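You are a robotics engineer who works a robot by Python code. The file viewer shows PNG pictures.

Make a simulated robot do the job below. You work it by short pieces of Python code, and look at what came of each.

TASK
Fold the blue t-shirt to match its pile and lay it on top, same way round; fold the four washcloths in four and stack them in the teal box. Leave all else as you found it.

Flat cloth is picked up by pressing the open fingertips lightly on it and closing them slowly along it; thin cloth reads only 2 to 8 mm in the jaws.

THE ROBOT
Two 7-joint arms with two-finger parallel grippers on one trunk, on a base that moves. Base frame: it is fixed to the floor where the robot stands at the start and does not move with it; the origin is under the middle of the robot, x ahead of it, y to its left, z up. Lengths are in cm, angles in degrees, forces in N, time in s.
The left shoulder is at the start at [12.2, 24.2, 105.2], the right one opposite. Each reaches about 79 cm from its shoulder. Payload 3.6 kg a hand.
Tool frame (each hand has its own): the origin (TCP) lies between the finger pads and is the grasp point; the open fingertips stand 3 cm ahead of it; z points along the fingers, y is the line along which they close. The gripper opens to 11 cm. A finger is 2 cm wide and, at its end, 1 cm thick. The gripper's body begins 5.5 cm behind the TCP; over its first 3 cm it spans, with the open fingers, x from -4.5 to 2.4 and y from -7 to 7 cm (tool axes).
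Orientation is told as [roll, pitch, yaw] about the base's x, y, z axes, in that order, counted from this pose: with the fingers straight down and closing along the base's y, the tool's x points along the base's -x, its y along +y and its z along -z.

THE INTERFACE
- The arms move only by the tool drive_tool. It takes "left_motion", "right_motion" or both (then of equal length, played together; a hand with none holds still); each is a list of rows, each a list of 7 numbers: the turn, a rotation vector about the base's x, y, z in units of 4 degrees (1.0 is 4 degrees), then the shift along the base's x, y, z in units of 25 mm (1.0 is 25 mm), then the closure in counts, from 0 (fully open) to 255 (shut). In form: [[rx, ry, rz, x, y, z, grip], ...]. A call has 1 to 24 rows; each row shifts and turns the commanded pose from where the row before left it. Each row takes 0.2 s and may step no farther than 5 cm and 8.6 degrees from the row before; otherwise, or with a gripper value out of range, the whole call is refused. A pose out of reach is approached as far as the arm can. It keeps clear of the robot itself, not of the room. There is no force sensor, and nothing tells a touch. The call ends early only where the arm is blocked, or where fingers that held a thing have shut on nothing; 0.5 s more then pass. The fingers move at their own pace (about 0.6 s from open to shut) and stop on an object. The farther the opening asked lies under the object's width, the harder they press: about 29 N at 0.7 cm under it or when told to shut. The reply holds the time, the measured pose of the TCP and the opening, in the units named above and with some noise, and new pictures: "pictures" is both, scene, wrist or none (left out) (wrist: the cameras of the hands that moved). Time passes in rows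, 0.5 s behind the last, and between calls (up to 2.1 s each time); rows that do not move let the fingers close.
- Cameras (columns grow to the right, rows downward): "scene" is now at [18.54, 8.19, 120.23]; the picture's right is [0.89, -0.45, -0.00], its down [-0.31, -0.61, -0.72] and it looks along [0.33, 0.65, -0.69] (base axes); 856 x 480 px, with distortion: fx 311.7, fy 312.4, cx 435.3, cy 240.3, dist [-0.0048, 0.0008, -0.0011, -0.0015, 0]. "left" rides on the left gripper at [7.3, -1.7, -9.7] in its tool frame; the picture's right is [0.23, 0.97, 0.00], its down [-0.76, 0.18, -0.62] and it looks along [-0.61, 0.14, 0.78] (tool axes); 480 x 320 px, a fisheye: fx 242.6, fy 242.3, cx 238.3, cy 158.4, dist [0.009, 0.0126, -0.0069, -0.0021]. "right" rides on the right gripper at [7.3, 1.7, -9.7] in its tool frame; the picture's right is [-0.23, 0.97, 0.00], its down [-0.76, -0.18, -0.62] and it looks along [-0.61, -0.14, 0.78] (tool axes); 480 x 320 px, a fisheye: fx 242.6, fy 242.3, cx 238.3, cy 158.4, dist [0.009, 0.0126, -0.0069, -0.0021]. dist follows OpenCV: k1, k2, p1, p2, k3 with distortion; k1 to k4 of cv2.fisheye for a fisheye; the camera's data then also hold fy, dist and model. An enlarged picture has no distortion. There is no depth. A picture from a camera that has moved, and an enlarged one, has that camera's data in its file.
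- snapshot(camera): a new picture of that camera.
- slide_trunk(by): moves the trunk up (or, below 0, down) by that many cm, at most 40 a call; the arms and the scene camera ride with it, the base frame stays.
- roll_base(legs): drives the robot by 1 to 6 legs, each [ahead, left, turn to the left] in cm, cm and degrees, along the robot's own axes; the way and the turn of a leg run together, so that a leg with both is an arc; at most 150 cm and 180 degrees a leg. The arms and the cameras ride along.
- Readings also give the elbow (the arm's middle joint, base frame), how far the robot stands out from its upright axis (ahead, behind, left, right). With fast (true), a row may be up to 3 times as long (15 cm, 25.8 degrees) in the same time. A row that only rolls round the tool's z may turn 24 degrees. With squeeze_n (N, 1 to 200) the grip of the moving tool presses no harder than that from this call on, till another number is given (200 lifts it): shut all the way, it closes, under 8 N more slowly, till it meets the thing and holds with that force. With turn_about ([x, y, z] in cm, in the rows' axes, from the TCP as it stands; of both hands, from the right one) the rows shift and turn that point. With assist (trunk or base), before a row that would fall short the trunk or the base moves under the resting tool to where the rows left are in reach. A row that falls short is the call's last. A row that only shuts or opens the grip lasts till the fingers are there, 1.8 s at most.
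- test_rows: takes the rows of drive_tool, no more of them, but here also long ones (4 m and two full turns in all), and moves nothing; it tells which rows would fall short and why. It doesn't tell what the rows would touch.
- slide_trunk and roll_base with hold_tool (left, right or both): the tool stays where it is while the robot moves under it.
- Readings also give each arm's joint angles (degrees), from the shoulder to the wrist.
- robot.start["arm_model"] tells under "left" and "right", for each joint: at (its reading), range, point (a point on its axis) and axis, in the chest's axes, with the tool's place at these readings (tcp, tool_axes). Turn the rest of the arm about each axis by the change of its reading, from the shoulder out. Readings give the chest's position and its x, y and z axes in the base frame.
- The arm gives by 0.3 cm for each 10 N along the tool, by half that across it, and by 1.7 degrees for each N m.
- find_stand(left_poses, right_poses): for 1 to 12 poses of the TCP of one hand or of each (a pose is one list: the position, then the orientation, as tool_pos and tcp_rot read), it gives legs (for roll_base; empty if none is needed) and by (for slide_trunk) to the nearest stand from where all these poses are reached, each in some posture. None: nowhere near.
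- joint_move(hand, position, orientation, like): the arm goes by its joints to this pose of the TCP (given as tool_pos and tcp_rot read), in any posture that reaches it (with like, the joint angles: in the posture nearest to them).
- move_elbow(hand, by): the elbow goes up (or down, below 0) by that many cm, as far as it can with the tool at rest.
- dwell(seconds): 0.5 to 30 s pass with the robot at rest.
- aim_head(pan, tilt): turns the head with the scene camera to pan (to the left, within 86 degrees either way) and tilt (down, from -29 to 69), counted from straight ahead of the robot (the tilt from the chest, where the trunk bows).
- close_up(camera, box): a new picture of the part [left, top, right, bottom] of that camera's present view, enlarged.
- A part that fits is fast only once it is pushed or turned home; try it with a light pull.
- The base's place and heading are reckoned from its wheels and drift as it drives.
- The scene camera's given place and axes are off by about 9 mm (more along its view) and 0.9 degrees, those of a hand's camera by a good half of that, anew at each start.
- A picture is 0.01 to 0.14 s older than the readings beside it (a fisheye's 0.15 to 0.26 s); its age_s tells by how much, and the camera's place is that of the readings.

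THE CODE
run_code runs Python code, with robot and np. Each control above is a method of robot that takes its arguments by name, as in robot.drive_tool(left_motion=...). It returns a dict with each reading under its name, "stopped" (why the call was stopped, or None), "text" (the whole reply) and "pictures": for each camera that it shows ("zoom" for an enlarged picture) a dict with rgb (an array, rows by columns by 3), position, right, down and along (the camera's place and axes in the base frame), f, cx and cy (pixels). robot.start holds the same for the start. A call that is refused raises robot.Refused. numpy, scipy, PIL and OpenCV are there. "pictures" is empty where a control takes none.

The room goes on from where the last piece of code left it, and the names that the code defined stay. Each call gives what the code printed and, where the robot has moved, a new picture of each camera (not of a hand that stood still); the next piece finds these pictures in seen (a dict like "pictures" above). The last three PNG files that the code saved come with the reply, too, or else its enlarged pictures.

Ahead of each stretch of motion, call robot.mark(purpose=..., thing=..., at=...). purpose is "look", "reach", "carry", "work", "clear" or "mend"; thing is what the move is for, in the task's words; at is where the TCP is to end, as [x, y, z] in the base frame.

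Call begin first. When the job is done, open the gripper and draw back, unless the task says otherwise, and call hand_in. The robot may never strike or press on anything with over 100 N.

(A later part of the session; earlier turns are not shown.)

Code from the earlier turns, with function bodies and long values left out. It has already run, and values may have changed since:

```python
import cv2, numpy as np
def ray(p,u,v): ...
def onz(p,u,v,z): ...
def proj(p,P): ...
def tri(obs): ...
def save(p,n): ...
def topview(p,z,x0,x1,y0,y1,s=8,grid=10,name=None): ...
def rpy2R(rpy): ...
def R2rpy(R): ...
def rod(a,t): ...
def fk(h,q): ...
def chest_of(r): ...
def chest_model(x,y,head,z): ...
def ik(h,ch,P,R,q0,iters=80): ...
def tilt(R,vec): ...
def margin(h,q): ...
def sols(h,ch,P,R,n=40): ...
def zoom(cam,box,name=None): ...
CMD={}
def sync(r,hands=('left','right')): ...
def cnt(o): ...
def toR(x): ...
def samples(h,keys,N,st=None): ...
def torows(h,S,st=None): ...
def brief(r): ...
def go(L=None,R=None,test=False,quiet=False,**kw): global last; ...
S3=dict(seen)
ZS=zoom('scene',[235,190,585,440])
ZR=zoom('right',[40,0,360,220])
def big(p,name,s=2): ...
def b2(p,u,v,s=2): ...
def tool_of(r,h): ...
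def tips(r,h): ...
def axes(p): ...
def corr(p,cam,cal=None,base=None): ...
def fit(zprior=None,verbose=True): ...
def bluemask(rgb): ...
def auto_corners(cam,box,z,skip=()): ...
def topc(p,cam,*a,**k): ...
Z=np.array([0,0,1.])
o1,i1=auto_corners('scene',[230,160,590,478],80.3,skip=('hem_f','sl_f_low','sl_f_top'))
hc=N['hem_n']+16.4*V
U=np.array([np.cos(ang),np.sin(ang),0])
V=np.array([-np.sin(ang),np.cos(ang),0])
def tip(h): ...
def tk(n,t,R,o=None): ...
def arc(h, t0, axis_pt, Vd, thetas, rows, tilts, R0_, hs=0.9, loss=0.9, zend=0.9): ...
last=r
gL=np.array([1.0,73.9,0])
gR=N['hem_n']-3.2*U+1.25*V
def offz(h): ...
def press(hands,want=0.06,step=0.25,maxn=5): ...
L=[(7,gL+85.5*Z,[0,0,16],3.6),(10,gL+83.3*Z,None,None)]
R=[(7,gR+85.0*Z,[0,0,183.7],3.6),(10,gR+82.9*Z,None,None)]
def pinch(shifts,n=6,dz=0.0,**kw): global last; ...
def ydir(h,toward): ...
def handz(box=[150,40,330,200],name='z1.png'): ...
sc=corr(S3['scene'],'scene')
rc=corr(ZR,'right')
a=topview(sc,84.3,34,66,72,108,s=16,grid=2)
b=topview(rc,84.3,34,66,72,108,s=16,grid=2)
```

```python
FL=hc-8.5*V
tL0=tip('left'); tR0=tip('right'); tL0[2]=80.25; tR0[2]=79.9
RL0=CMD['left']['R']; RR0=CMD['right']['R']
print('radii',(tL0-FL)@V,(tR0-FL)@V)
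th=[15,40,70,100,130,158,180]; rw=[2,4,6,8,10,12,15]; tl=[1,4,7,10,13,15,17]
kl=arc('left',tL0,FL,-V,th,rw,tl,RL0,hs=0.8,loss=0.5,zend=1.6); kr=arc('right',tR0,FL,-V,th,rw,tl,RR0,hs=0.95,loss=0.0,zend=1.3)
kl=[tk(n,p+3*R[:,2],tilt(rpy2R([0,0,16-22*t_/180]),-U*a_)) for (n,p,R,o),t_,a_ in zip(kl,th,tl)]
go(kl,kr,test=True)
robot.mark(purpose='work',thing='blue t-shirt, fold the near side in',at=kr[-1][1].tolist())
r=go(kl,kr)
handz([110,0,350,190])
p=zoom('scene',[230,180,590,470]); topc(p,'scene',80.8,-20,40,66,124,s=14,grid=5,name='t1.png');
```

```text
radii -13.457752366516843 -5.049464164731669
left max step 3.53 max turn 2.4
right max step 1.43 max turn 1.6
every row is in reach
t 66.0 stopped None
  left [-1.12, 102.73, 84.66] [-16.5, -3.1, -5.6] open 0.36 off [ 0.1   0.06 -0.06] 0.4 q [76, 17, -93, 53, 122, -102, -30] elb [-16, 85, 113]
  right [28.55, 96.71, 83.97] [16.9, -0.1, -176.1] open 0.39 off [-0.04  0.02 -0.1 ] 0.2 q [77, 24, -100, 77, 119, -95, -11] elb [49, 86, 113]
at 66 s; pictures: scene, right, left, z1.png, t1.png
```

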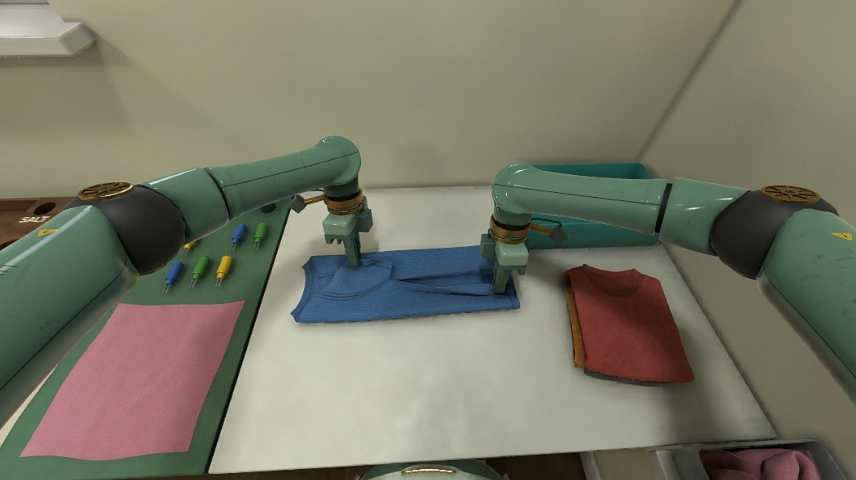

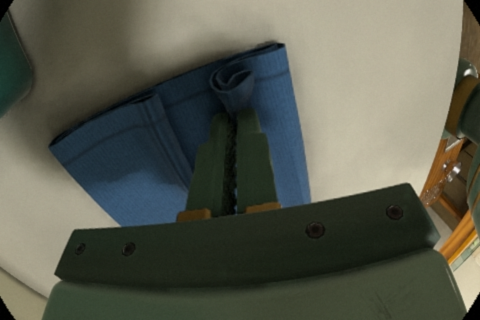

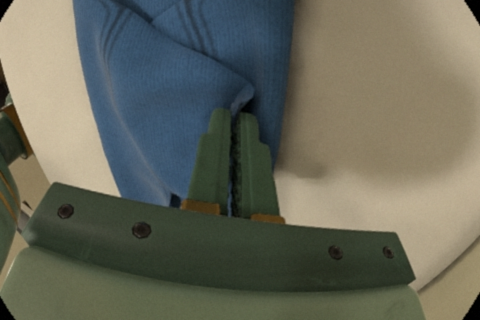

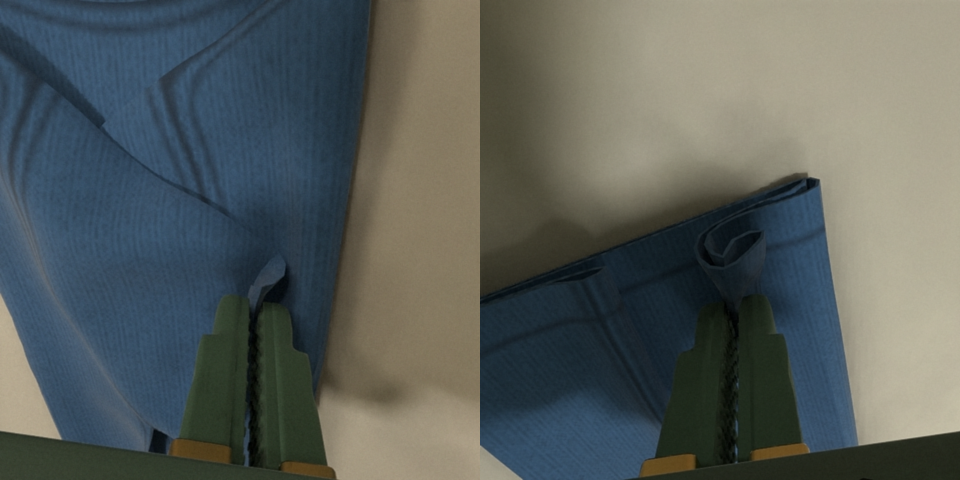

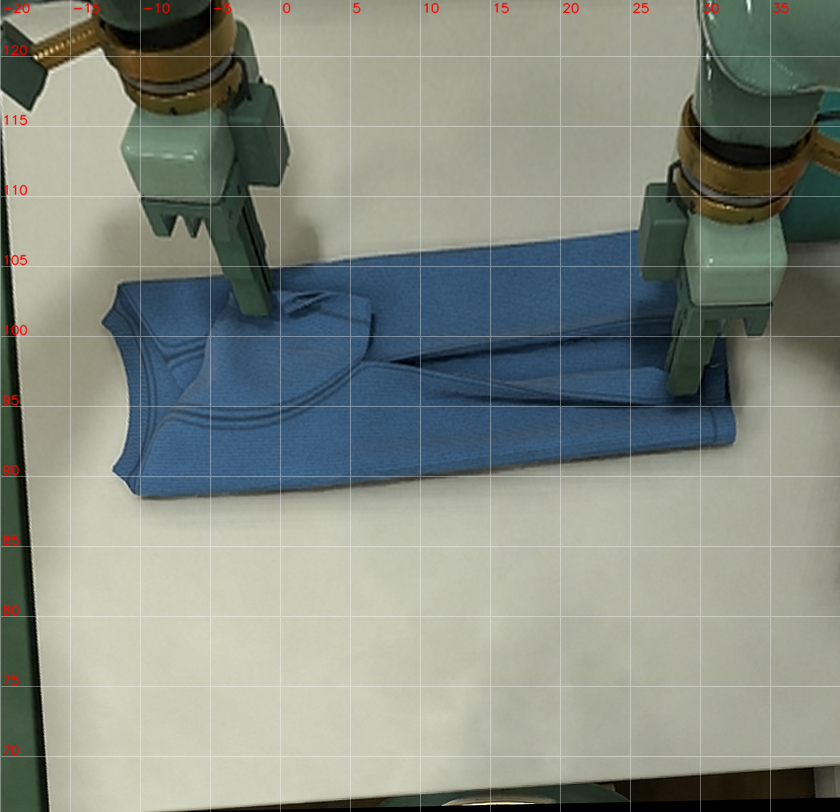

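```python
a=zoom('left',[60,0,360,220]); b=zoom('right',[30,0,340,220])
A=topc(a,'left',80.7,-18,10,82,112,s=18,grid=2); B=topc(b,'right',80.4,14,42,82,112,s=18,grid=2); save(np.hstack([A,B]),'t1.png')
```

```text
at 66 s; pictures: t1.png
```

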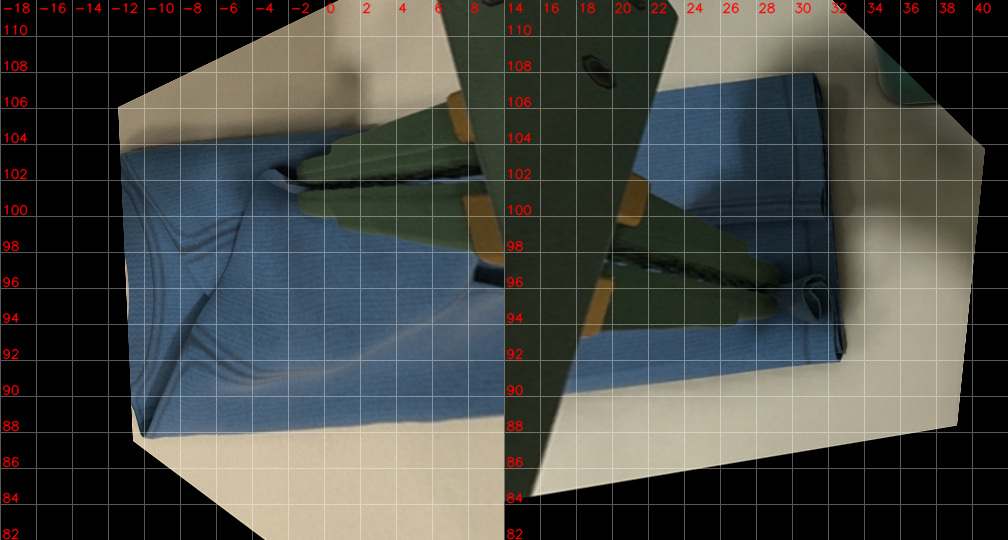

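```python
pL=CMD['left']['p'].copy(); pR=CMD['right']['p'].copy()
kl=[(3,pL-4.5*V+4.5*Z,None,None),(5,pL-6*V+3.5*Z,None,None),(9,pL-2.3*V-0.2*Z,None,None)]
kr=[(3,pR-4.0*V+3.0*Z,None,None),(5,pR-5.6*V+2.0*Z,None,None),(9,pR-2.3*V-0.1*Z,None,None)]
r=go(kl,kr)
a=zoom('left',[60,0,360,220]); b=zoom('right',[30,0,340,220])
A=topc(a,'left',80.7,-18,10,82,112,s=18,grid=2); B=topc(b,'right',80.4,14,42,82,112,s=18,grid=2); save(np.hstack([A,B]),'t2.png')
p=zoom('scene',[230,180,590,470]); topc(p,'scene',80.8,-20,40,76,114,s=14,grid=5,name='t1.png');
```

```text
t 68.2 stopped None
  left [-1.02, 100.46, 84.42] [-16.6, -3.2, -5.6] open 0.36 off [ 0.05  0.08 -0.1 ] 0.4 q [75, 21, -93, 62, 120, -101, -25] elb [-18, 84, 112]
  right [28.75, 94.47, 83.92] [16.9, -0.1, -176.1] open 0.39 off [ 0.01  0.07 -0.05] 0.2 q [77, 27, -100, 83, 117, -94, -7] elb [51, 85, 113]
at 69 s; pictures: scene, right, left, t2.png, t1.png
```

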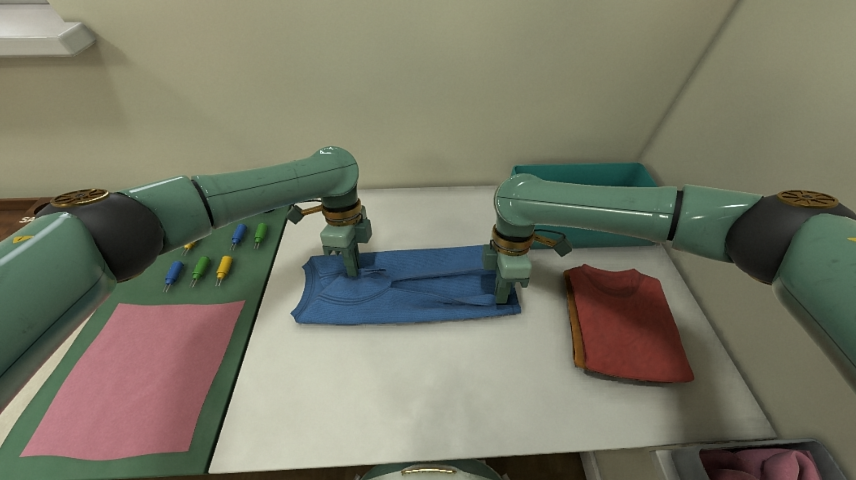

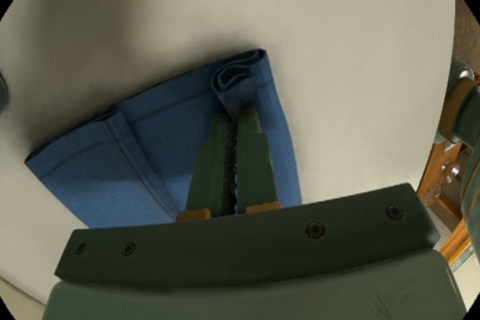

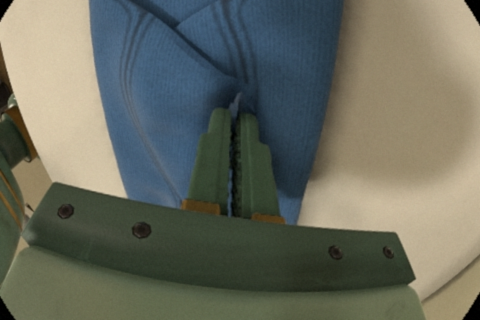

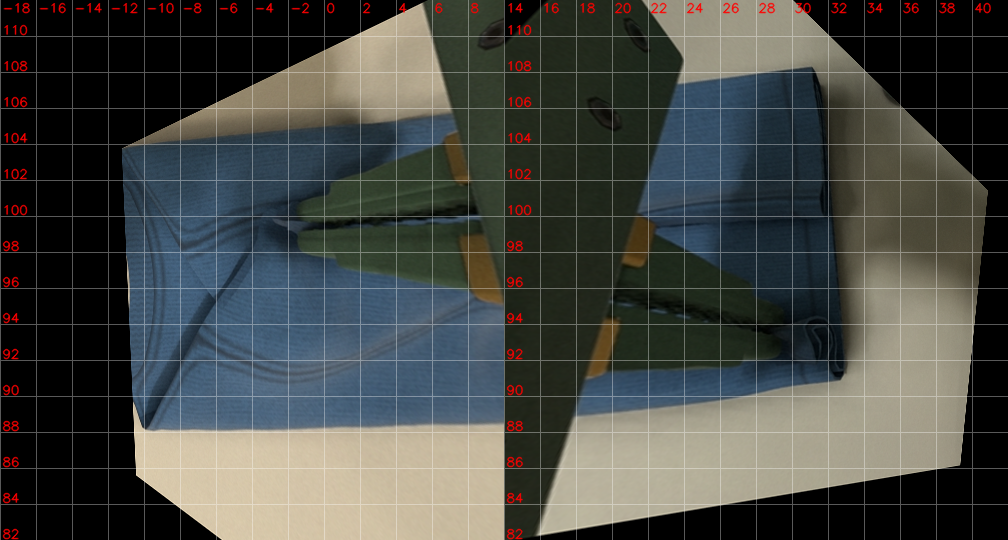

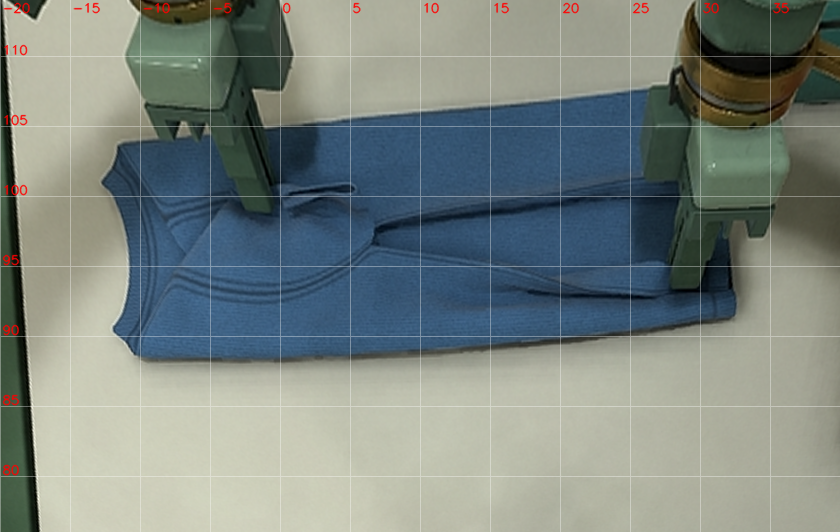

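```python
tl_=tip('left'); tr_=tip('right'); print(tl_,tr_); RL1=CMD['left']['R']; RR1=CMD['right']['R']
robot.mark(purpose='clear',thing='blue t-shirt, near flap',at=[36,95,97])
kl=[tk(2,tl_+0.6*V+0.3*Z,tilt(RL1,U*3),2.6),tk(6,tl_+4.2*V+0.2*Z,tilt(RL1,U*12),2.6),tk(9,tl_+4.5*V+6*Z+1*U,[0,0,0],3.5),tk(13,[6,99,94],[0,0,4],5.0)]
kr=[tk(2,tr_+0.7*V+0.3*Z,tilt(RR1,U*3),2.6),tk(6,tr_+6.0*V+0.0*Z,tilt(RR1,U*12),2.6),tk(9,tr_+6.5*V+6*Z+1*U,[0,0,180],3.5),tk(13,[39,93,96],[0,0,160],5.0)]
r=go(kl,kr)
p=zoom('scene',[230,180,590,470],'z1.png'); topc(p,'scene',80.6,-20,40,76,114,s=14,grid=5,name='t1.png');
```

```text
[-1.01 99.5  81.65] [28.79 93.52 81.1 ]
Traceback (most recent call last):
  File "code41", line 6, in <module>
    r=go(kl,kr)
  File "code15", line 46, in go
    elif ms>5*lim or mr>8.6*lim and not kw.get('_roll'): raise ValueError(f'{h} step {ms:.2f} turn {mr:.1f}')
                                                         ^^^^^^^^^^^^^^^^^^^^^^^^^^^^^^^^^^^^^^^^^^^^^^^^^^^^
ValueError: right step 5.02 turn 5.8
at 69 s; pictures: none, as the robot has not moved
```

```python
kl[-1]=(15,)+kl[-1][1:]; kr[-1]=(15,)+kr[-1][1:]
r=go(kl,kr)
p=zoom('scene',[230,180,590,470],'z1.png'); topc(p,'scene',80.6,-20,40,76,114,s=14,grid=5,name='t1.png');
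```

```text
t 72.0 stopped None
  left [6.07, 99.06, 96.84] [0.2, -0.1, 3.8] open 5.0 off [ 0.07  0.06 -0.16] 0.3 q [91, 24, -96, 92, 115, -98, 11] elb [-19, 85, 120]
  right [39.0, 93.08, 98.96] [-0.2, 0.1, 160.2] open 5.0 off [ 0.    0.08 -0.04] 0.3 q [97, 55, -101, 118, 115, -97, 24] elb [63, 78, 123]
at 72 s; pictures: scene, right, left, z1.png, t1.png
```

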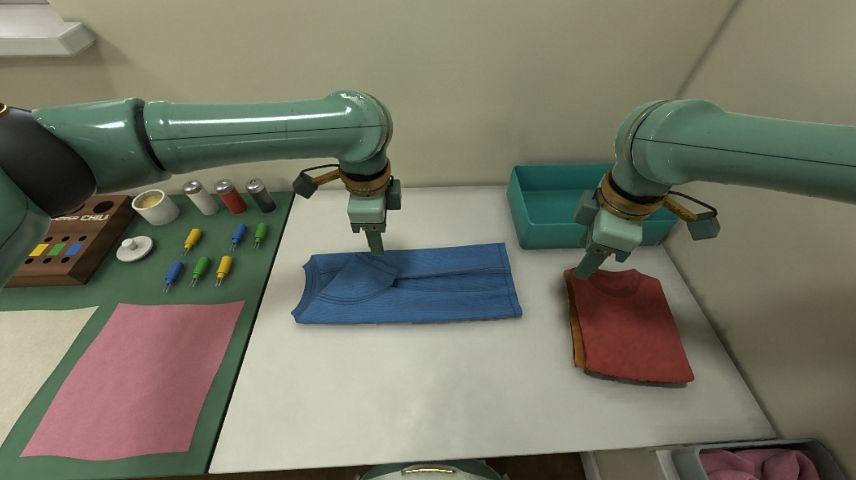

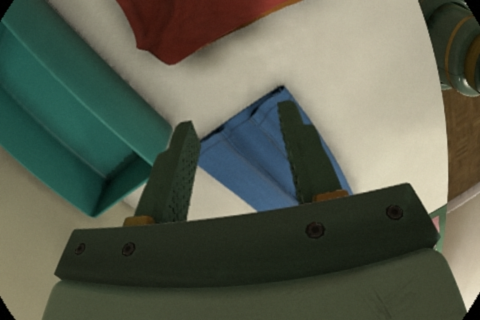

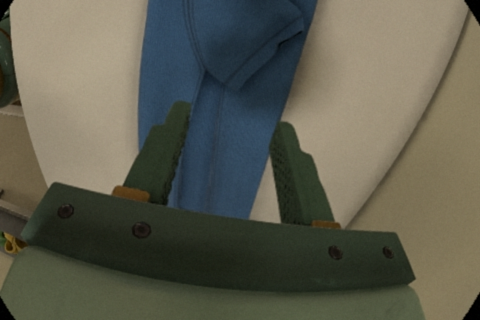

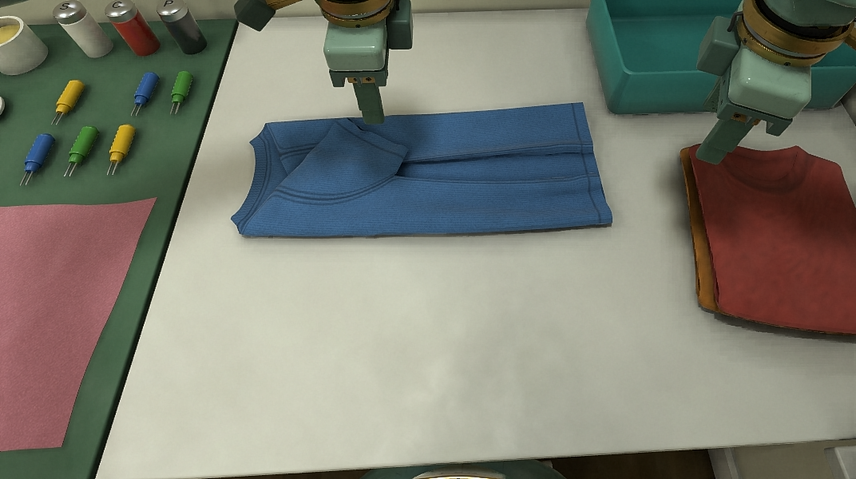

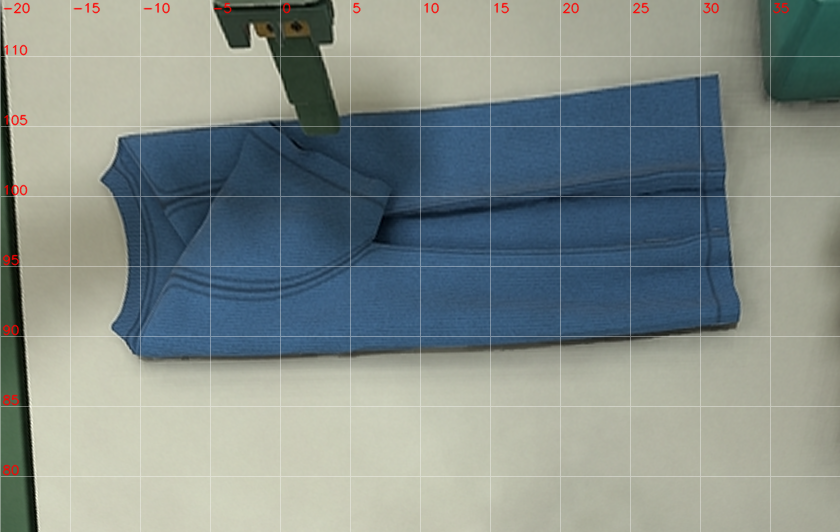

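```python
SC=corr(seen['scene'],'scene')
print('table right edge',onz(SC,667,247,80),onz(SC,775,434,80),'front edge',onz(SC,209,473,80),onz(SC,600,451,80))
def forecast(L=None,R=None,ch=None,q0=None,every=3,st=None):
    ch=ch or chest_of(last); K={h:k for h,k in (('left',L),('right',R)) if k}
    N=int(max(k[-1][0] for k in K.values())); out={}
    for h,k in K.items():
        S=samples(h,k,N,st and st[h]); q=np.array(q0[h] if q0 else last[h+'_joint angles'],float); E=[]
        for i in range(N):
            q,e,el=ik(h,ch,S[0][i],S[1][i],q); E.append(el)
            if every and (i%every==every-1 or i==N-1) or e>0.3: print(h,i+1,np.round(q).astype(int),'err %.1f'%e,'elbow',np.round(el))
        E=np.array(E); print(h,'elbow max x %.1f min z %.1f'%(E[:,0].max(),E[:,2].min())); out[h]=q
    return out
hem=np.array([31.9,99.7,80.0]); ang=np.radians(4.3); U=np.array([np.cos(ang),np.sin(ang),0]); V=np.array([-np.sin(ang),np.cos(ang),0])
RLg=tilt(rpy2R([0,0,4.3-90]),U*12); RRg=tilt(rpy2R([0,0,94.3]),U*25)
gL=hem+5.3*V-1.3*U; gR=hem-5.6*V-1.2*U
for z in (115,118):
    ch=chest_model(15.97,50.57,91.5,z)
    kl=[tk(10,gL+5*Z,RLg,3.6),tk(13,gL,RLg),tk(20,gL-21*U+16*Z,RLg),tk(27,gL-39.5*U+2*Z,tilt(RLg,-V*10))]
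    kr=[tk(10,gR+5*Z,RRg,3.6),tk(13,gR,RRg),tk(20,gR-21*U+16*Z,RRg),tk(27,gR-39.5*U+2*Z,tilt(RRg,-V*10))]
    print(z); forecast(kl,kr,ch,every=4)
```

```text
table right edge [ 68.49 108.54  80.  ] [70.06 72.09 80.  ] front edge [-16.71  65.54  80.  ] [41.64 69.41 80.  ]
115
left 4 [ 101   10  -90   89  121 -111   -6] err 0.0 elbow [-12.  90. 114.]
left 8 [  90  -16  -85   57  101 -109  -56] err 0.0 elbow [  2.  88. 109.]
left 12 [ 85 -21 -90  47  91 -95 -78] err 0.5 elbow [  5.  86. 106.]
left 13 [ 83 -21 -90  46  90 -94 -79] err 0.6 elbow [  5.  86. 106.]
left 16 [  90   -7  -87   69   99 -106  -68] err 0.0 elbow [ -3.  89. 109.]
left 20 [ 100   21  -83   99  116 -116  -62] err 0.0 elbow [-17.  89. 114.]
left 24 [  81   46  -75  111  100 -102  -83] err 0.0 elbow [-30.  81. 107.]
left 27 [ 70  55 -71 109  92 -88 -99] err 0.0 elbow [-33.  76. 105.]
left elbow max x 4.8 min z 104.7
right 4 [110  59 -99 132 114 -95  59] err 0.0 elbow [ 65.  80. 117.]
right 8 [ 102   50 -105  138   85  -92  108] err 0.0 elbow [ 61.  83. 114.]
right 12 [  91   45 -110  134   66  -92  124] err 0.0 elbow [ 60.  84. 109.]
right 16 [  98   33 -105  134   83 -102  135] err 0.0 elbow [ 54.  88. 112.]
right 20 [ 112    4  -96  116  108 -108  145] err 0.0 elbow [ 38.  91. 120.]
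right 24 [  87  -21  -92   83   95 -124  141] err 0.9 elbow [ 25.  86. 105.]
right 25 [  84  -21  -96   77   92 -121  139] err 5.6 elbow [ 25.  84. 101.]
right 26 [  81  -21  -98   73   91 -121  139] err 9.0 elbow [25. 83. 99.]
right 27 [  80  -21  -99   72   91 -121  139] err 10.3 elbow [25. 83. 99.]
right elbow max x 64.9 min z 98.7
118
left 4 [  96   10  -92   86  116 -108  -10] err 0.0 elbow [-12.  89. 115.]
left 8 [  87  -17  -87   51   98 -103  -62] err 0.0 elbow [  3.  87. 111.]
left 10 [ 85 -21 -90  46  93 -94 -80] err 0.7 elbow [  5.  86. 110.]
left 11 [ 82 -21 -90  45  90 -92 -81] err 0.9 elbow [  5.  85. 109.]
left 12 [ 79 -21 -90  43  86 -89 -83] err 1.2 elbow [  5.  85. 108.]
left 13 [ 78 -21 -90  43  84 -88 -84] err 1.3 elbow [  5.  85. 107.]
left 14 [ 79 -21 -90  43  86 -90 -83] err 0.7 elbow [  5.  85. 108.]
left 16 [  85   -8  -87   64   94 -102  -72] err 0.0 elbow [ -2.  88. 110.]
left 20 [  94   20  -83   96  111 -114  -65] err 0.0 elbow [-17.  88. 115.]
left 24 [ 76  45 -76 107  95 -98 -87] err 0.0 elbow [-29.  80. 109.]
left 27 [  66   52  -72  103   89  -83 -102] err 0.0 elbow [-32.  76. 107.]
left elbow max x 4.8 min z 106.6
right 4 [ 104   58 -100  130  107  -92   57] err 0.0 elbow [ 64.  79. 118.]
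right 8 [  94   49 -105  134   78  -90  105] err 0.0 elbow [ 61.  82. 115.]
right 12 [  83   45 -109  128   61  -89  120] err 0.0 elbow [ 59.  83. 110.]
right 16 [  90   33 -105  130   77 -101  131] err 0.0 elbow [ 54.  87. 112.]
right 20 [ 104    4  -96  114  103 -110  144] err 0.0 elbow [ 39.  91. 119.]
right 24 [  76  -21  -90   79   86 -125  135] err 0.7 elbow [ 25.  85. 107.]
right 25 [  60  -21  -79   74   70 -134  131] err 6.2 elbow [ 25.  84. 106.]
right 26 [  58  -21  -80   70   66 -132  130] err 9.2 elbow [ 25.  84. 104.]
right 27 [  57  -21  -80   68   66 -132  130] err 10.5 elbow [ 25.  83. 104.]
right elbow max x 64.6 min z 103.6
at 72 s; pictures: none, as the robot has not moved
```

```python
import itertools
def feas(h,ch,poses,q0):
    q=np.array(q0,float); worst=0; mg=999; ex=-999
    for P_,R_ in poses:
        q,e,el=ik(h,ch,P_,R_,q,60); worst=max(worst,e); mg=min(mg,margin(h,q)); ex=max(ex,el[0])
    return worst,mg,ex
def pose_tip(t,R): return (np.array(t)-3*R[:,2],R)
res=[]
for opt,hd,z,adv in itertools.product((1,2),(80,86,91.5,98),(112,118,123),(20,35)):
    ch=chest_model(15.97,50.57,hd,z); out=[]
    for h in ('left','right'):
        far=(h=='right')==(opt==1)
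        yaw=(-85.7 if h=='left' else 274.3) if far else 94.3
        Rg=tilt(rpy2R([0,0,yaw]),U*(12 if far else 25)); g=hem+(5.3 if far else -5.6)*V-1.3*U
        a=adv if h=='right' else adv*0.5
        poses=[pose_tip(g-10*U+12*Z,Rg),pose_tip(g,Rg),pose_tip(g-20*U+16*Z,tilt(Rg,V*a/2)),pose_tip(g-33*U+9*Z,tilt(Rg,V*a)),pose_tip(g-39.5*U+2*Z,tilt(Rg,V*a))]
        q0=[90,20,-92,95,100,-100,(-70 if far else 110)]
        out.append(feas(h,ch,poses,q0))
    res.append((opt,hd,z,adv,out))
for r_ in res:
    if max(r_[4][0][0],r_[4][1][0])<1.0: print(r_[:4],np.round(r_[4],1).tolist())
```

```text
(1, 86, 118, 35) [[0.0, 6.4, 3.9], [0.8, 2.0, 53.5]]
(1, 91.5, 112, 20) [[0.6, 2.0, 3.6], [0.0, 2.7, 56.2]]
(1, 91.5, 112, 35) [[0.0, 2.5, 3.6], [0.0, 12.4, 56.2]]
(1, 91.5, 118, 20) [[0.0, 4.0, 3.7], [1.0, 2.0, 54.5]]
(1, 91.5, 118, 35) [[0.0, 4.0, 3.7], [0.0, 8.8, 54.5]]
(1, 91.5, 123, 35) [[0.0, 2.4, 4.6], [0.1, 2.0, 52.5]]
(2, 80, 112, 35) [[0.0, 22.4, 2.4], [0.0, 3.1, 60.1]]
(2, 80, 118, 35) [[0.0, 18.5, 4.0], [0.0, 3.9, 59.0]]
(2, 80, 123, 35) [[0.0, 12.3, 6.6], [0.0, 2.8, 57.5]]
(2, 86, 112, 20) [[0.0, 12.3, 3.3], [0.6, 2.0, 60.3]]
(2, 86, 112, 35) [[0.0, 12.3, 3.3], [0.0, 9.5, 60.3]]
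(2, 86, 118, 20) [[0.0, 7.4, 5.6], [0.3, 2.0, 59.3]]
(2, 86, 118, 35) [[0.0, 7.4, 5.6], [0.0, 10.2, 59.3]]
(2, 86, 123, 20) [[0.7, 2.0, 8.0], [0.5, 2.0, 57.9]]
(2, 86, 123, 35) [[0.7, 2.0, 8.0], [0.0, 9.2, 57.9]]
(2, 91.5, 112, 20) [[0.0, 2.2, 4.6], [0.0, 6.3, 60.3]]
(2, 91.5, 112, 35) [[0.0, 2.2, 4.6], [0.0, 6.6, 60.3]]
at 72 s; pictures: none, as the robot has not moved
```

```python
RLg=tilt(rpy2R([0,0,4.3-90]),U*14); RRg=tilt(rpy2R([0,0,94.3]),U*26)
gL=hem+5.2*V-1.3*U; gR=hem-5.8*V-1.2*U
def plan_hem():
    kl=[tk(11,gL+5*Z,RLg,3.8),tk(14,gL,RLg),tk(21,gL-21*U+16*Z,tilt(RLg,V*5)),tk(28,gL-39.5*U+2*Z,tilt(RLg,V*5))]
    kr=[tk(11,gR+5*Z,RRg,3.8),tk(14,gR,RRg),tk(21,gR-21*U+16*Z,tilt(RRg,V*12)),tk(28,gR-39.5*U+2*Z,tilt(RRg,V*28))]
    return kl,kr
kl,kr=plan_hem()
ch=chest_model(15.97,50.57,91.5,113); forecast(kl,kr,ch,every=7)
```

```text
left 7 [  98   -5  -86   75  112 -116  -30] err 0.0 elbow [ -4.  91. 110.]
left 14 [  85  -21  -87   51   88 -100  -74] err 0.0 elbow [  5.  87. 104.]
left 21 [ 103   18  -82   99  122 -126  -54] err 0.0 elbow [-16.  90. 113.]
left 28 [  75   49  -74  113   93 -111  -81] err 0.0 elbow [-30.  80. 103.]
left elbow max x 4.6 min z 102.9
right 7 [ 110   55 -102  139   99  -93   89] err 0.0 elbow [ 63.  82. 115.]
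right 14 [  94   46 -111  137   67  -94  127] err 0.0 elbow [ 60.  85. 108.]
right 21 [ 113   11  -93  124  100 -100  146] err 0.0 elbow [ 42.  92. 118.]
right 28 [  87  -13 -102   93   61  -80  145] err 0.0 elbow [ 29.  89. 104.]
right elbow max x 65.1 min z 103.8
at 72 s; pictures: none, as the robot has not moved
```

```python
print(last['stands out'], last['right_elbow'])
robot.mark(purpose='reach',thing='blue t-shirt, hem corners',at=[31.3,92.7,82.7])
kl=[tk(13,gL-12*U-1*V+10*Z,RLg,3.8)]; kr=[tk(13,gR+7*Z,RRg,3.8)]
forecast(kl,kr,every=13); r=go(kl,kr,test=True)
if 'every row is in reach' in r['text']:
    r=go(kl,kr); print(r['stands out'])
    r=robot.slide_trunk(by=-10,hold_tool='both'); last=r; brief(r); print(r['chest position'],r['stands out'])
```

```text
[54.0, 32.0, 41.0, 55.0] [63.4, 78.3, 122.8]
left 13 [ 81   3 -92  76  92 -98 -72] err 0.0 elbow [ -8.  86. 115.]
left elbow max x -7.7 min z 114.9
right 13 [  77   45 -104  126   62  -90  116] err 0.0 elbow [ 59.  81. 115.]
right elbow max x 63.8 min z 114.5
left max step 1.54 max turn 8.7
right max step 1.4 max turn 6.7
every row is in reach
Traceback (most recent call last):
  File "code46", line 7, in <module>
    r=go(kl,kr); print(r['stands out'])
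  File "code15", line 46, in go
    elif ms>5*lim or mr>8.6*lim and not kw.get('_roll'): raise ValueError(f'{h} step {ms:.2f} turn {mr:.1f}')
                                                         ^^^^^^^^^^^^^^^^^^^^^^^^^^^^^^^^^^^^^^^^^^^^^^^^^^^^
ValueError: left step 1.54 turn 8.7
at 72 s; pictures: scene
```

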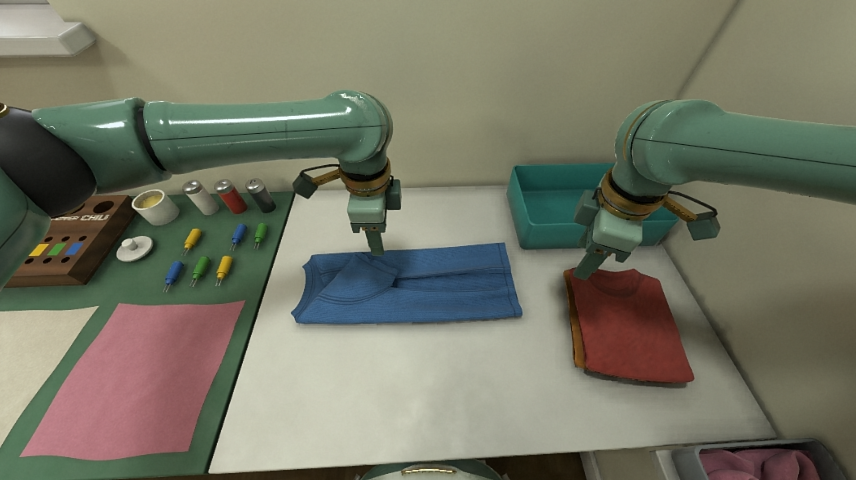

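```python
_go=go
def stretch(L,R,lim=1):
    for it in range(12):
        K={h:k for h,k in (('left',L),('right',R)) if k}; N=int(max(k[-1][0] for k in K.values())); f=0
        for h,k in K.items():
            a=np.array(torows(h,samples(h,k,N))); f=max(f,np.linalg.norm(a[:,3:6],axis=1).max()*2.5/(4.9*lim),np.linalg.norm(a[:,:3],axis=1).max()*4/(8.45*lim))
        if f<=1: return L,R
        s=np.ceil(N*min(f,1.15))/N
        L,R=[None if not k else [(round(x[0]*s,6),)+tuple(x[1:]) for x in k] for k in (L,R)]
    return L,R
def go(L=None,R=None,**kw):
    L,R=stretch(L,R,3 if kw.get('fast') else 1); return _go(L,R,**kw)
kl=[tk(14,gL-12*U-1*V+10*Z,RLg,3.8)]; kr=[tk(5,[33,95,94],tilt(rpy2R([0,0,138]),U*4),4.5),tk(14,gR+7*Z,RRg,3.8)]
forecast(kl,kr,every=2)
r=go(kl,kr); print(r['stands out'])
```

```text
left 2 [  91   22  -96   92  114 -100    4] err 0.0 elbow [-18.  86. 120.]
left 4 [  89   19  -95   90  111 -101   -6] err 0.0 elbow [-17.  86. 119.]
left 6 [  87   14  -94   86  107 -102  -19] err 0.0 elbow [-14.  86. 118.]
left 8 [  85   10  -93   82  103 -102  -34] err 0.0 elbow [-12.  87. 117.]
left 10 [  83    6  -92   79   98 -101  -49] err 0.0 elbow [ -9.  87. 116.]
left 12 [ 82   3 -92  76  94 -99 -63] err 0.0 elbow [ -8.  86. 115.]
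left 14 [ 81   3 -92  76  92 -98 -72] err 0.0 elbow [ -8.  86. 115.]
left elbow max x -7.7 min z 114.9
right 2 [  97   52 -101  117  113  -95   33] err 0.0 elbow [ 62.  80. 123.]
right 4 [  96   46 -102  115  109  -92   47] err 0.0 elbow [ 60.  82. 122.]
right 6 [  95   45 -103  116  103  -89   59] err 0.0 elbow [ 59.  82. 122.]
right 8 [  91   46 -104  120   91  -85   73] err 0.0 elbow [ 60.  82. 120.]
right 10 [  87   46 -106  123   78  -83   91] err 0.0 elbow [ 60.  81. 119.]
right 12 [  82   45 -107  125   67  -85  107] err 0.0 elbow [ 60.  81. 117.]
right 14 [  80   45 -107  126   62  -88  118] err 0.0 elbow [ 59.  81. 115.]
right elbow max x 63.1 min z 115.4
t 75.1 stopped None
  left [18.41, 102.21, 92.78] [0.1, 13.8, -85.9] open 3.79 off [ 0.03  0.04 -0.13] 0.3 q [81, 2, -91, 76, 92, -98, -72] elb [-8, 86, 115]
  right [31.27, 92.57, 89.68] [-0.1, -25.8, 94.6] open 3.79 off [ 0.03  0.06 -0.02] 0.3 q [79, 45, -105, 126, 62, -89, 116] elb [59, 81, 115]
[58.0, 32.0, 30.0, 51.0]
at 75 s; pictures: scene, right, left
```

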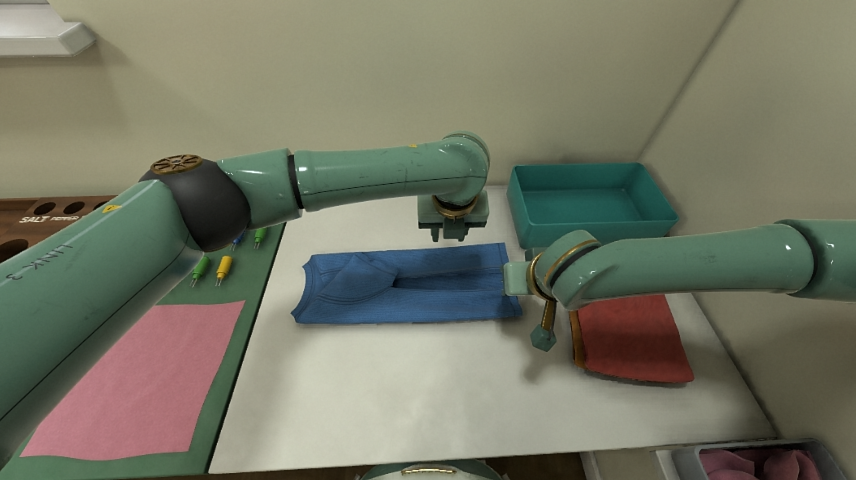

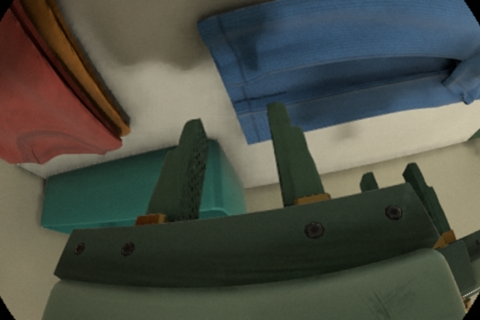

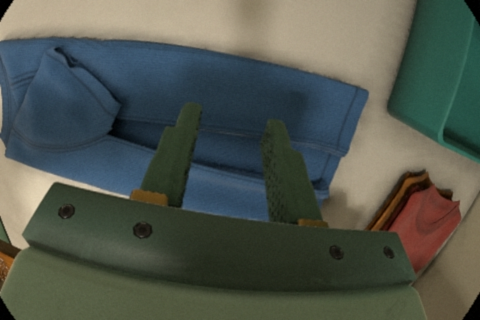

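```python
r=robot.slide_trunk(by=-10,hold_tool='both'); last=r; brief(r); print(r['chest position'],r['stands out'])
b=zoom('right',[130,0,400,200]); a=zoom('left',[150,20,400,240])
A=topc(a,'left',80.7,16,42,86,114,s=18,grid=2); B=topc(b,'right',80.4,16,42,86,114,s=18,grid=2); save(np.hstack([A,B]),'t2.png')
kl=[tk(6,gL+3.5*Z,RLg,3.8),tk(9,gL+1.0*Z,RLg)]; kr=[tk(6,gR+3*Z,RRg,3.8),tk(9,gR+0.8*Z,RRg)]
go(kl,kr,test=True); print(gL,gR)
```

```text
t 77.3 stopped None
  left [18.42, 102.28, 92.79] [0.1, 13.7, -85.8] open 3.79 off [ 0.04  0.11 -0.12] 0.3 q [98, 5, -89, 88, 108, -109, -60] elb [-9, 90, 111]
  right [31.29, 92.6, 89.7] [-0.1, -25.8, 94.6] open 3.79 off [0.05 0.09 0.  ] 0.3 q [97, 48, -100, 141, 83, -102, 125] elb [61, 84, 111]
[15.78, 58.11, 113.41] [58.0, 32.0, 31.0, 52.0]
left max step 3.24 max turn 0.0
right max step 0.9 max turn 0.0
every row is in reach
[ 30.21 104.79  80.  ] [31.14 93.83 80.  ]
at 77 s; pictures: scene, t2.png
```

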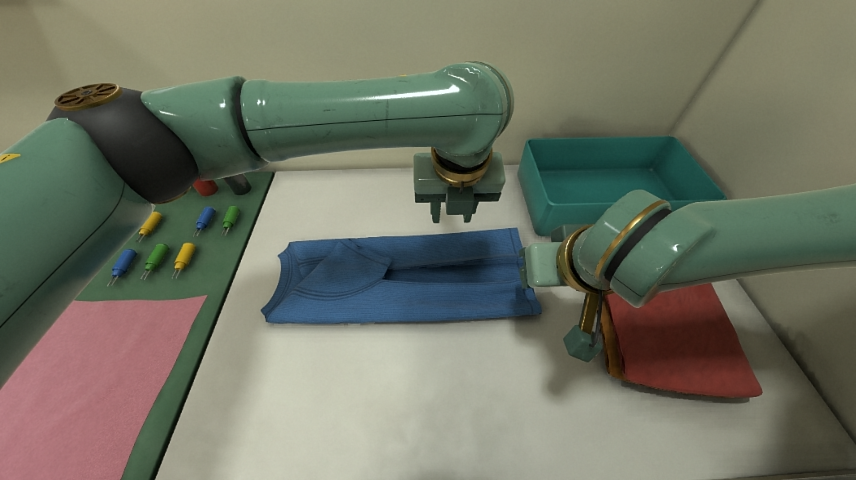

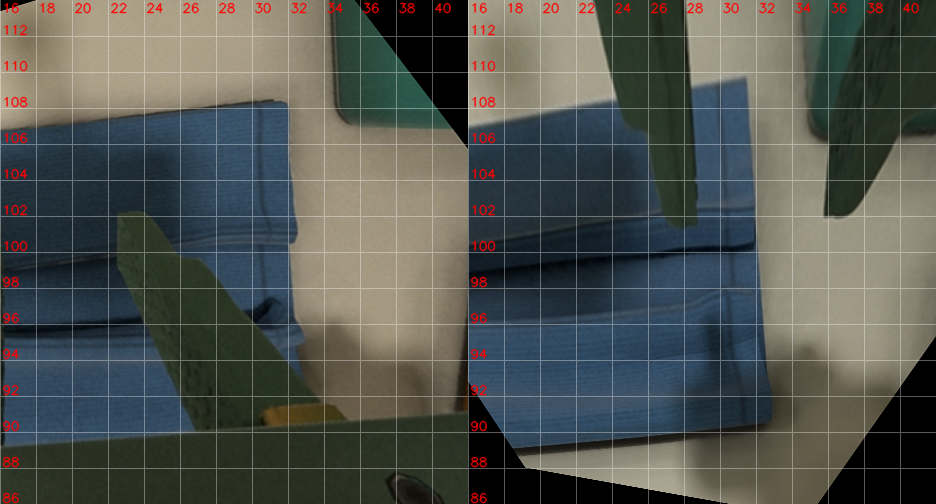

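```python
kl=[tk(6,gL+3.5*Z,RLg,3.8),tk(9,gL+0.6*Z,RLg)]; kr=[tk(6,gR+3*Z,RRg,3.8),tk(9,gR+0.4*Z,RRg)]
r=go(kl,kr); press(('left','right'),want=0.1)
handz();
```

```text
t 79.6 stopped None
  left [30.31, 104.14, 83.75] [-0.3, 13.8, -86.0] open 3.79 off [0.04 0.08 0.24] 0.4 q [86, -22, -91, 47, 92, -97, -76] elb [5, 86, 106]
  right [31.29, 92.58, 83.13] [0.0, -25.8, 94.6] open 3.79 off [0.05 0.07 0.03] 0.4 q [86, 47, -104, 136, 68, -97, 123] elb [60, 84, 106]
press {'left': (np.float64(83.51), np.float64(0.24)), 'right': (np.float64(82.85), np.float64(0.24))}
at 80 s; pictures: scene, right, left, z1.png
```

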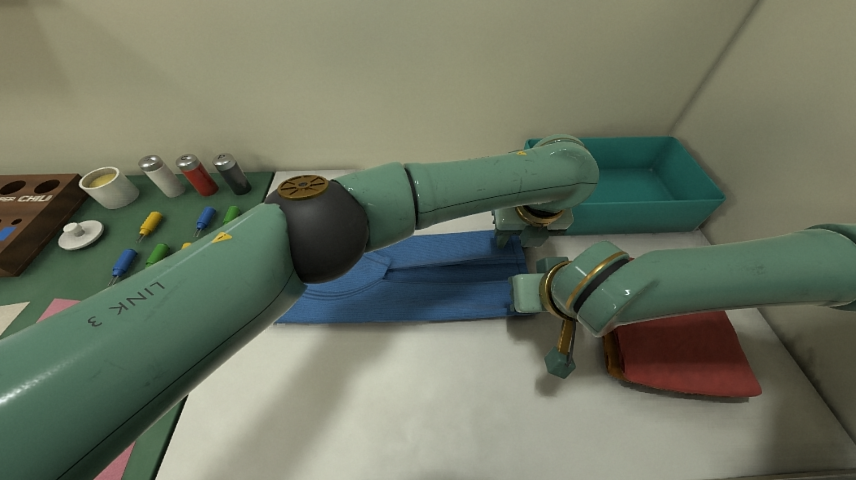

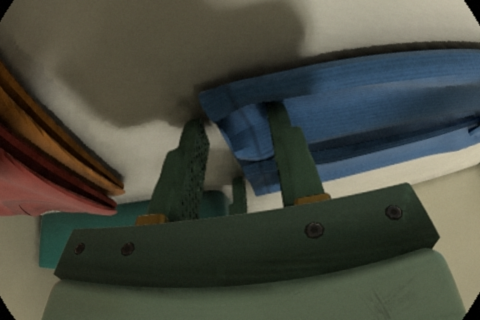

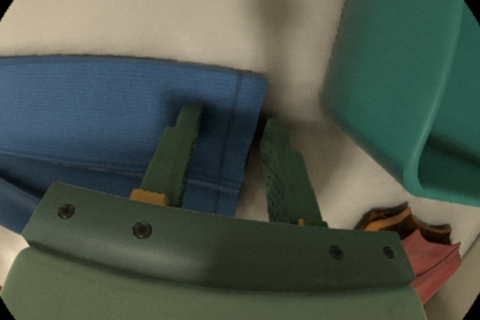

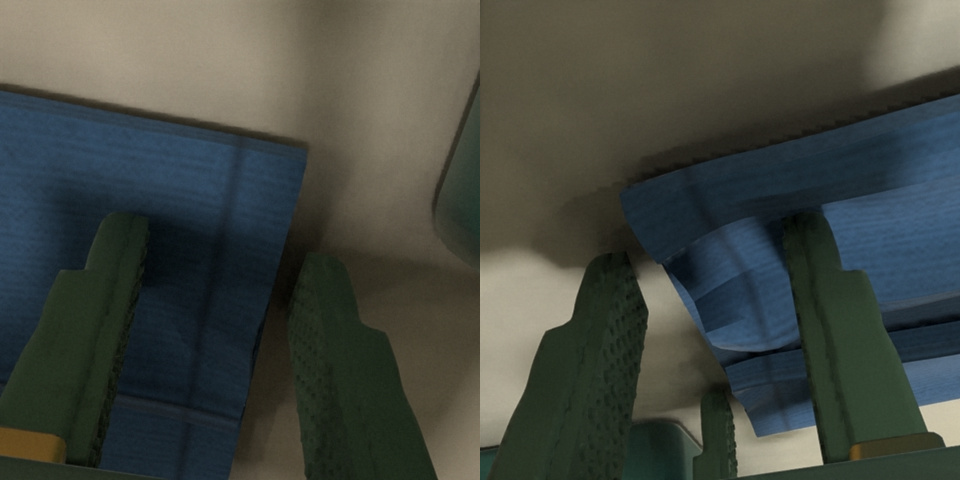

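```python
r=pinch({'left':-1.6*U,'right':-1.6*U})
handz();
```

```text
t 81.7 stopped None
  left [28.86, 103.9, 83.79] [0.7, 14.0, -86.0] open 0.7 off [ 0.19 -0.04  0.28] 0.8 q [86, -17, -91, 55, 92, -97, -73] elb [3, 88, 106]
  right [29.69, 92.43, 83.11] [-0.3, -26.2, 94.7] open 0.58 off [0.05 0.04 0.26] 0.4 q [86, 44, -104, 135, 69, -100, 126] elb [59, 85, 106]
at 82 s; pictures: scene, right, left, z1.png
```

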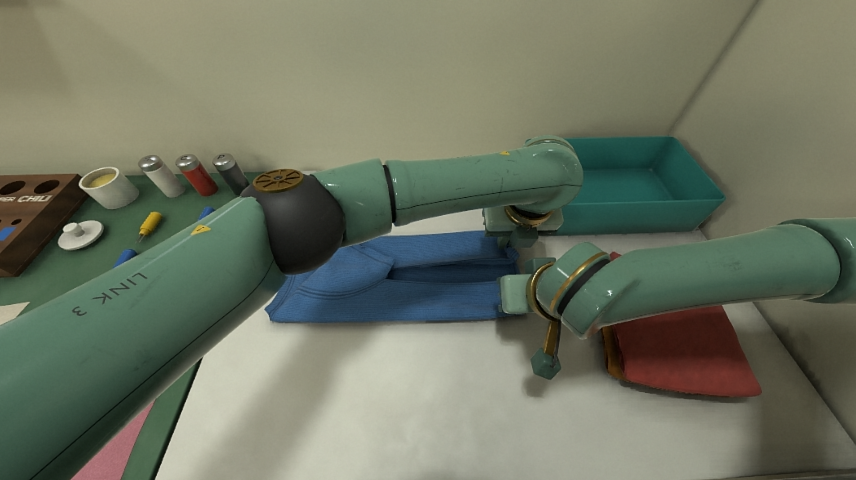

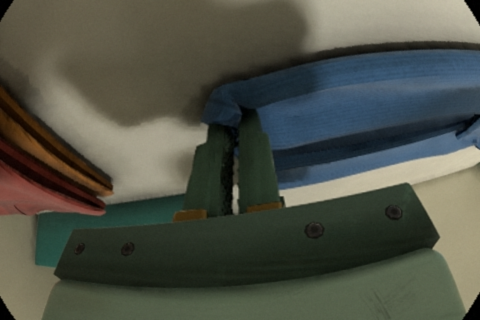

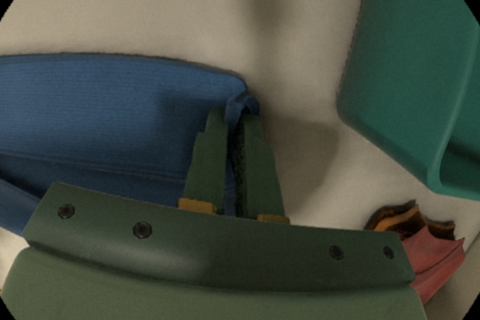

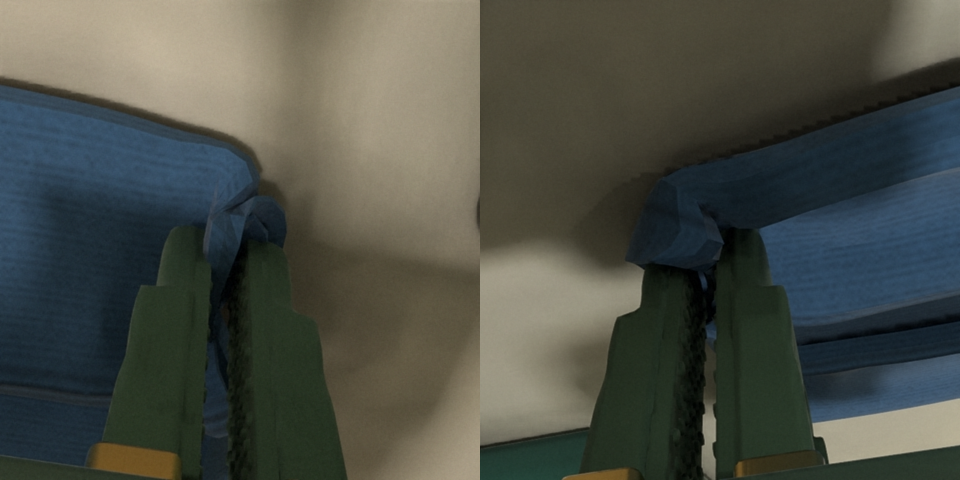

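```python
tL0=tip('left'); tR0=tip('right'); tL0[2]=80.9; tR0[2]=80.4
FL=np.array([10.7,98.1,80])
print((tL0-FL)@U,(tR0-FL)@U)
th=[12,35,62,90,118,145,166,180]; rw=[2,4,6,8,10,12,14,17]
kl=arc('left',tL0,FL,U,th,rw,[0,0,0,0,2,4,6,8],RLg,hs=0.8,loss=0.3,zend=1.6)
kr=arc('right',tR0,FL,U,th,rw,[0,-2,-6,-10,-14,-18,-20,-20],RRg,hs=0.8,loss=0.3,zend=2.0)
kl=[(n,p-0.3*V*n/17,R,o) for n,p,R,o in kl]; kr=[(n,p-0.3*V*n/17,R,o) for n,p,R,o in kr]
forecast(kl,kr,every=6); r=go(kl,kr,test=True)
if 'every row is in reach' in r['text']:
    robot.mark(purpose='work',thing='blue t-shirt, fold the hem up to the collar',at=kr[-1][1].tolist())
    r=go(kl,kr)
    handz([90,0,370,200])
    p=zoom('scene',[230,180,590,470]); topc(p,'scene',81,-20,40,76,114,s=14,grid=5,name='t1.png');
```

```text
18.360290793654578 18.460290793654575
left 6 [ 101    4  -85   85  113 -115  -59] err 0.0 elbow [ -8.  90. 113.]
left 12 [  88   47  -76  114  106 -108  -77] err 0.0 elbow [-30.  81. 108.]
left 17 [ 74  53 -73 113  92 -92 -91] err 0.0 elbow [-32.  77. 104.]
left elbow max x 2.6 min z 104.0
right 6 [ 106   27  -92  134  100 -107  141] err 0.0 elbow [ 51.  90. 115.]
right 12 [ 96 -10 -93 101  84 -99 146] err 0.0 elbow [ 31.  90. 110.]
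right 17 [  85  -15 -100   91   69  -89  142] err 0.0 elbow [ 28.  88. 104.]
right elbow max x 58.6 min z 104.5
left max step 4.49 max turn 1.1
right max step 4.42 max turn 2.1
every row is in reach
t 85.6 stopped None
  left [-8.1, 100.95, 85.33] [8.2, 13.9, -84.0] open 0.36 off [-0.07  0.07 -0.05] 0.3 q [76, 54, -76, 113, 92, -90, -92] elb [-33, 78, 105]
  right [-5.98, 89.55, 84.87] [21.9, -24.1, 85.1] open 0.31 off [-0.05  0.13 -0.06] 0.3 q [87, -15, -101, 91, 70, -88, 142] elb [28, 89, 105]
at 86 s; pictures: scene, right, left, z1.png, t1.png
```

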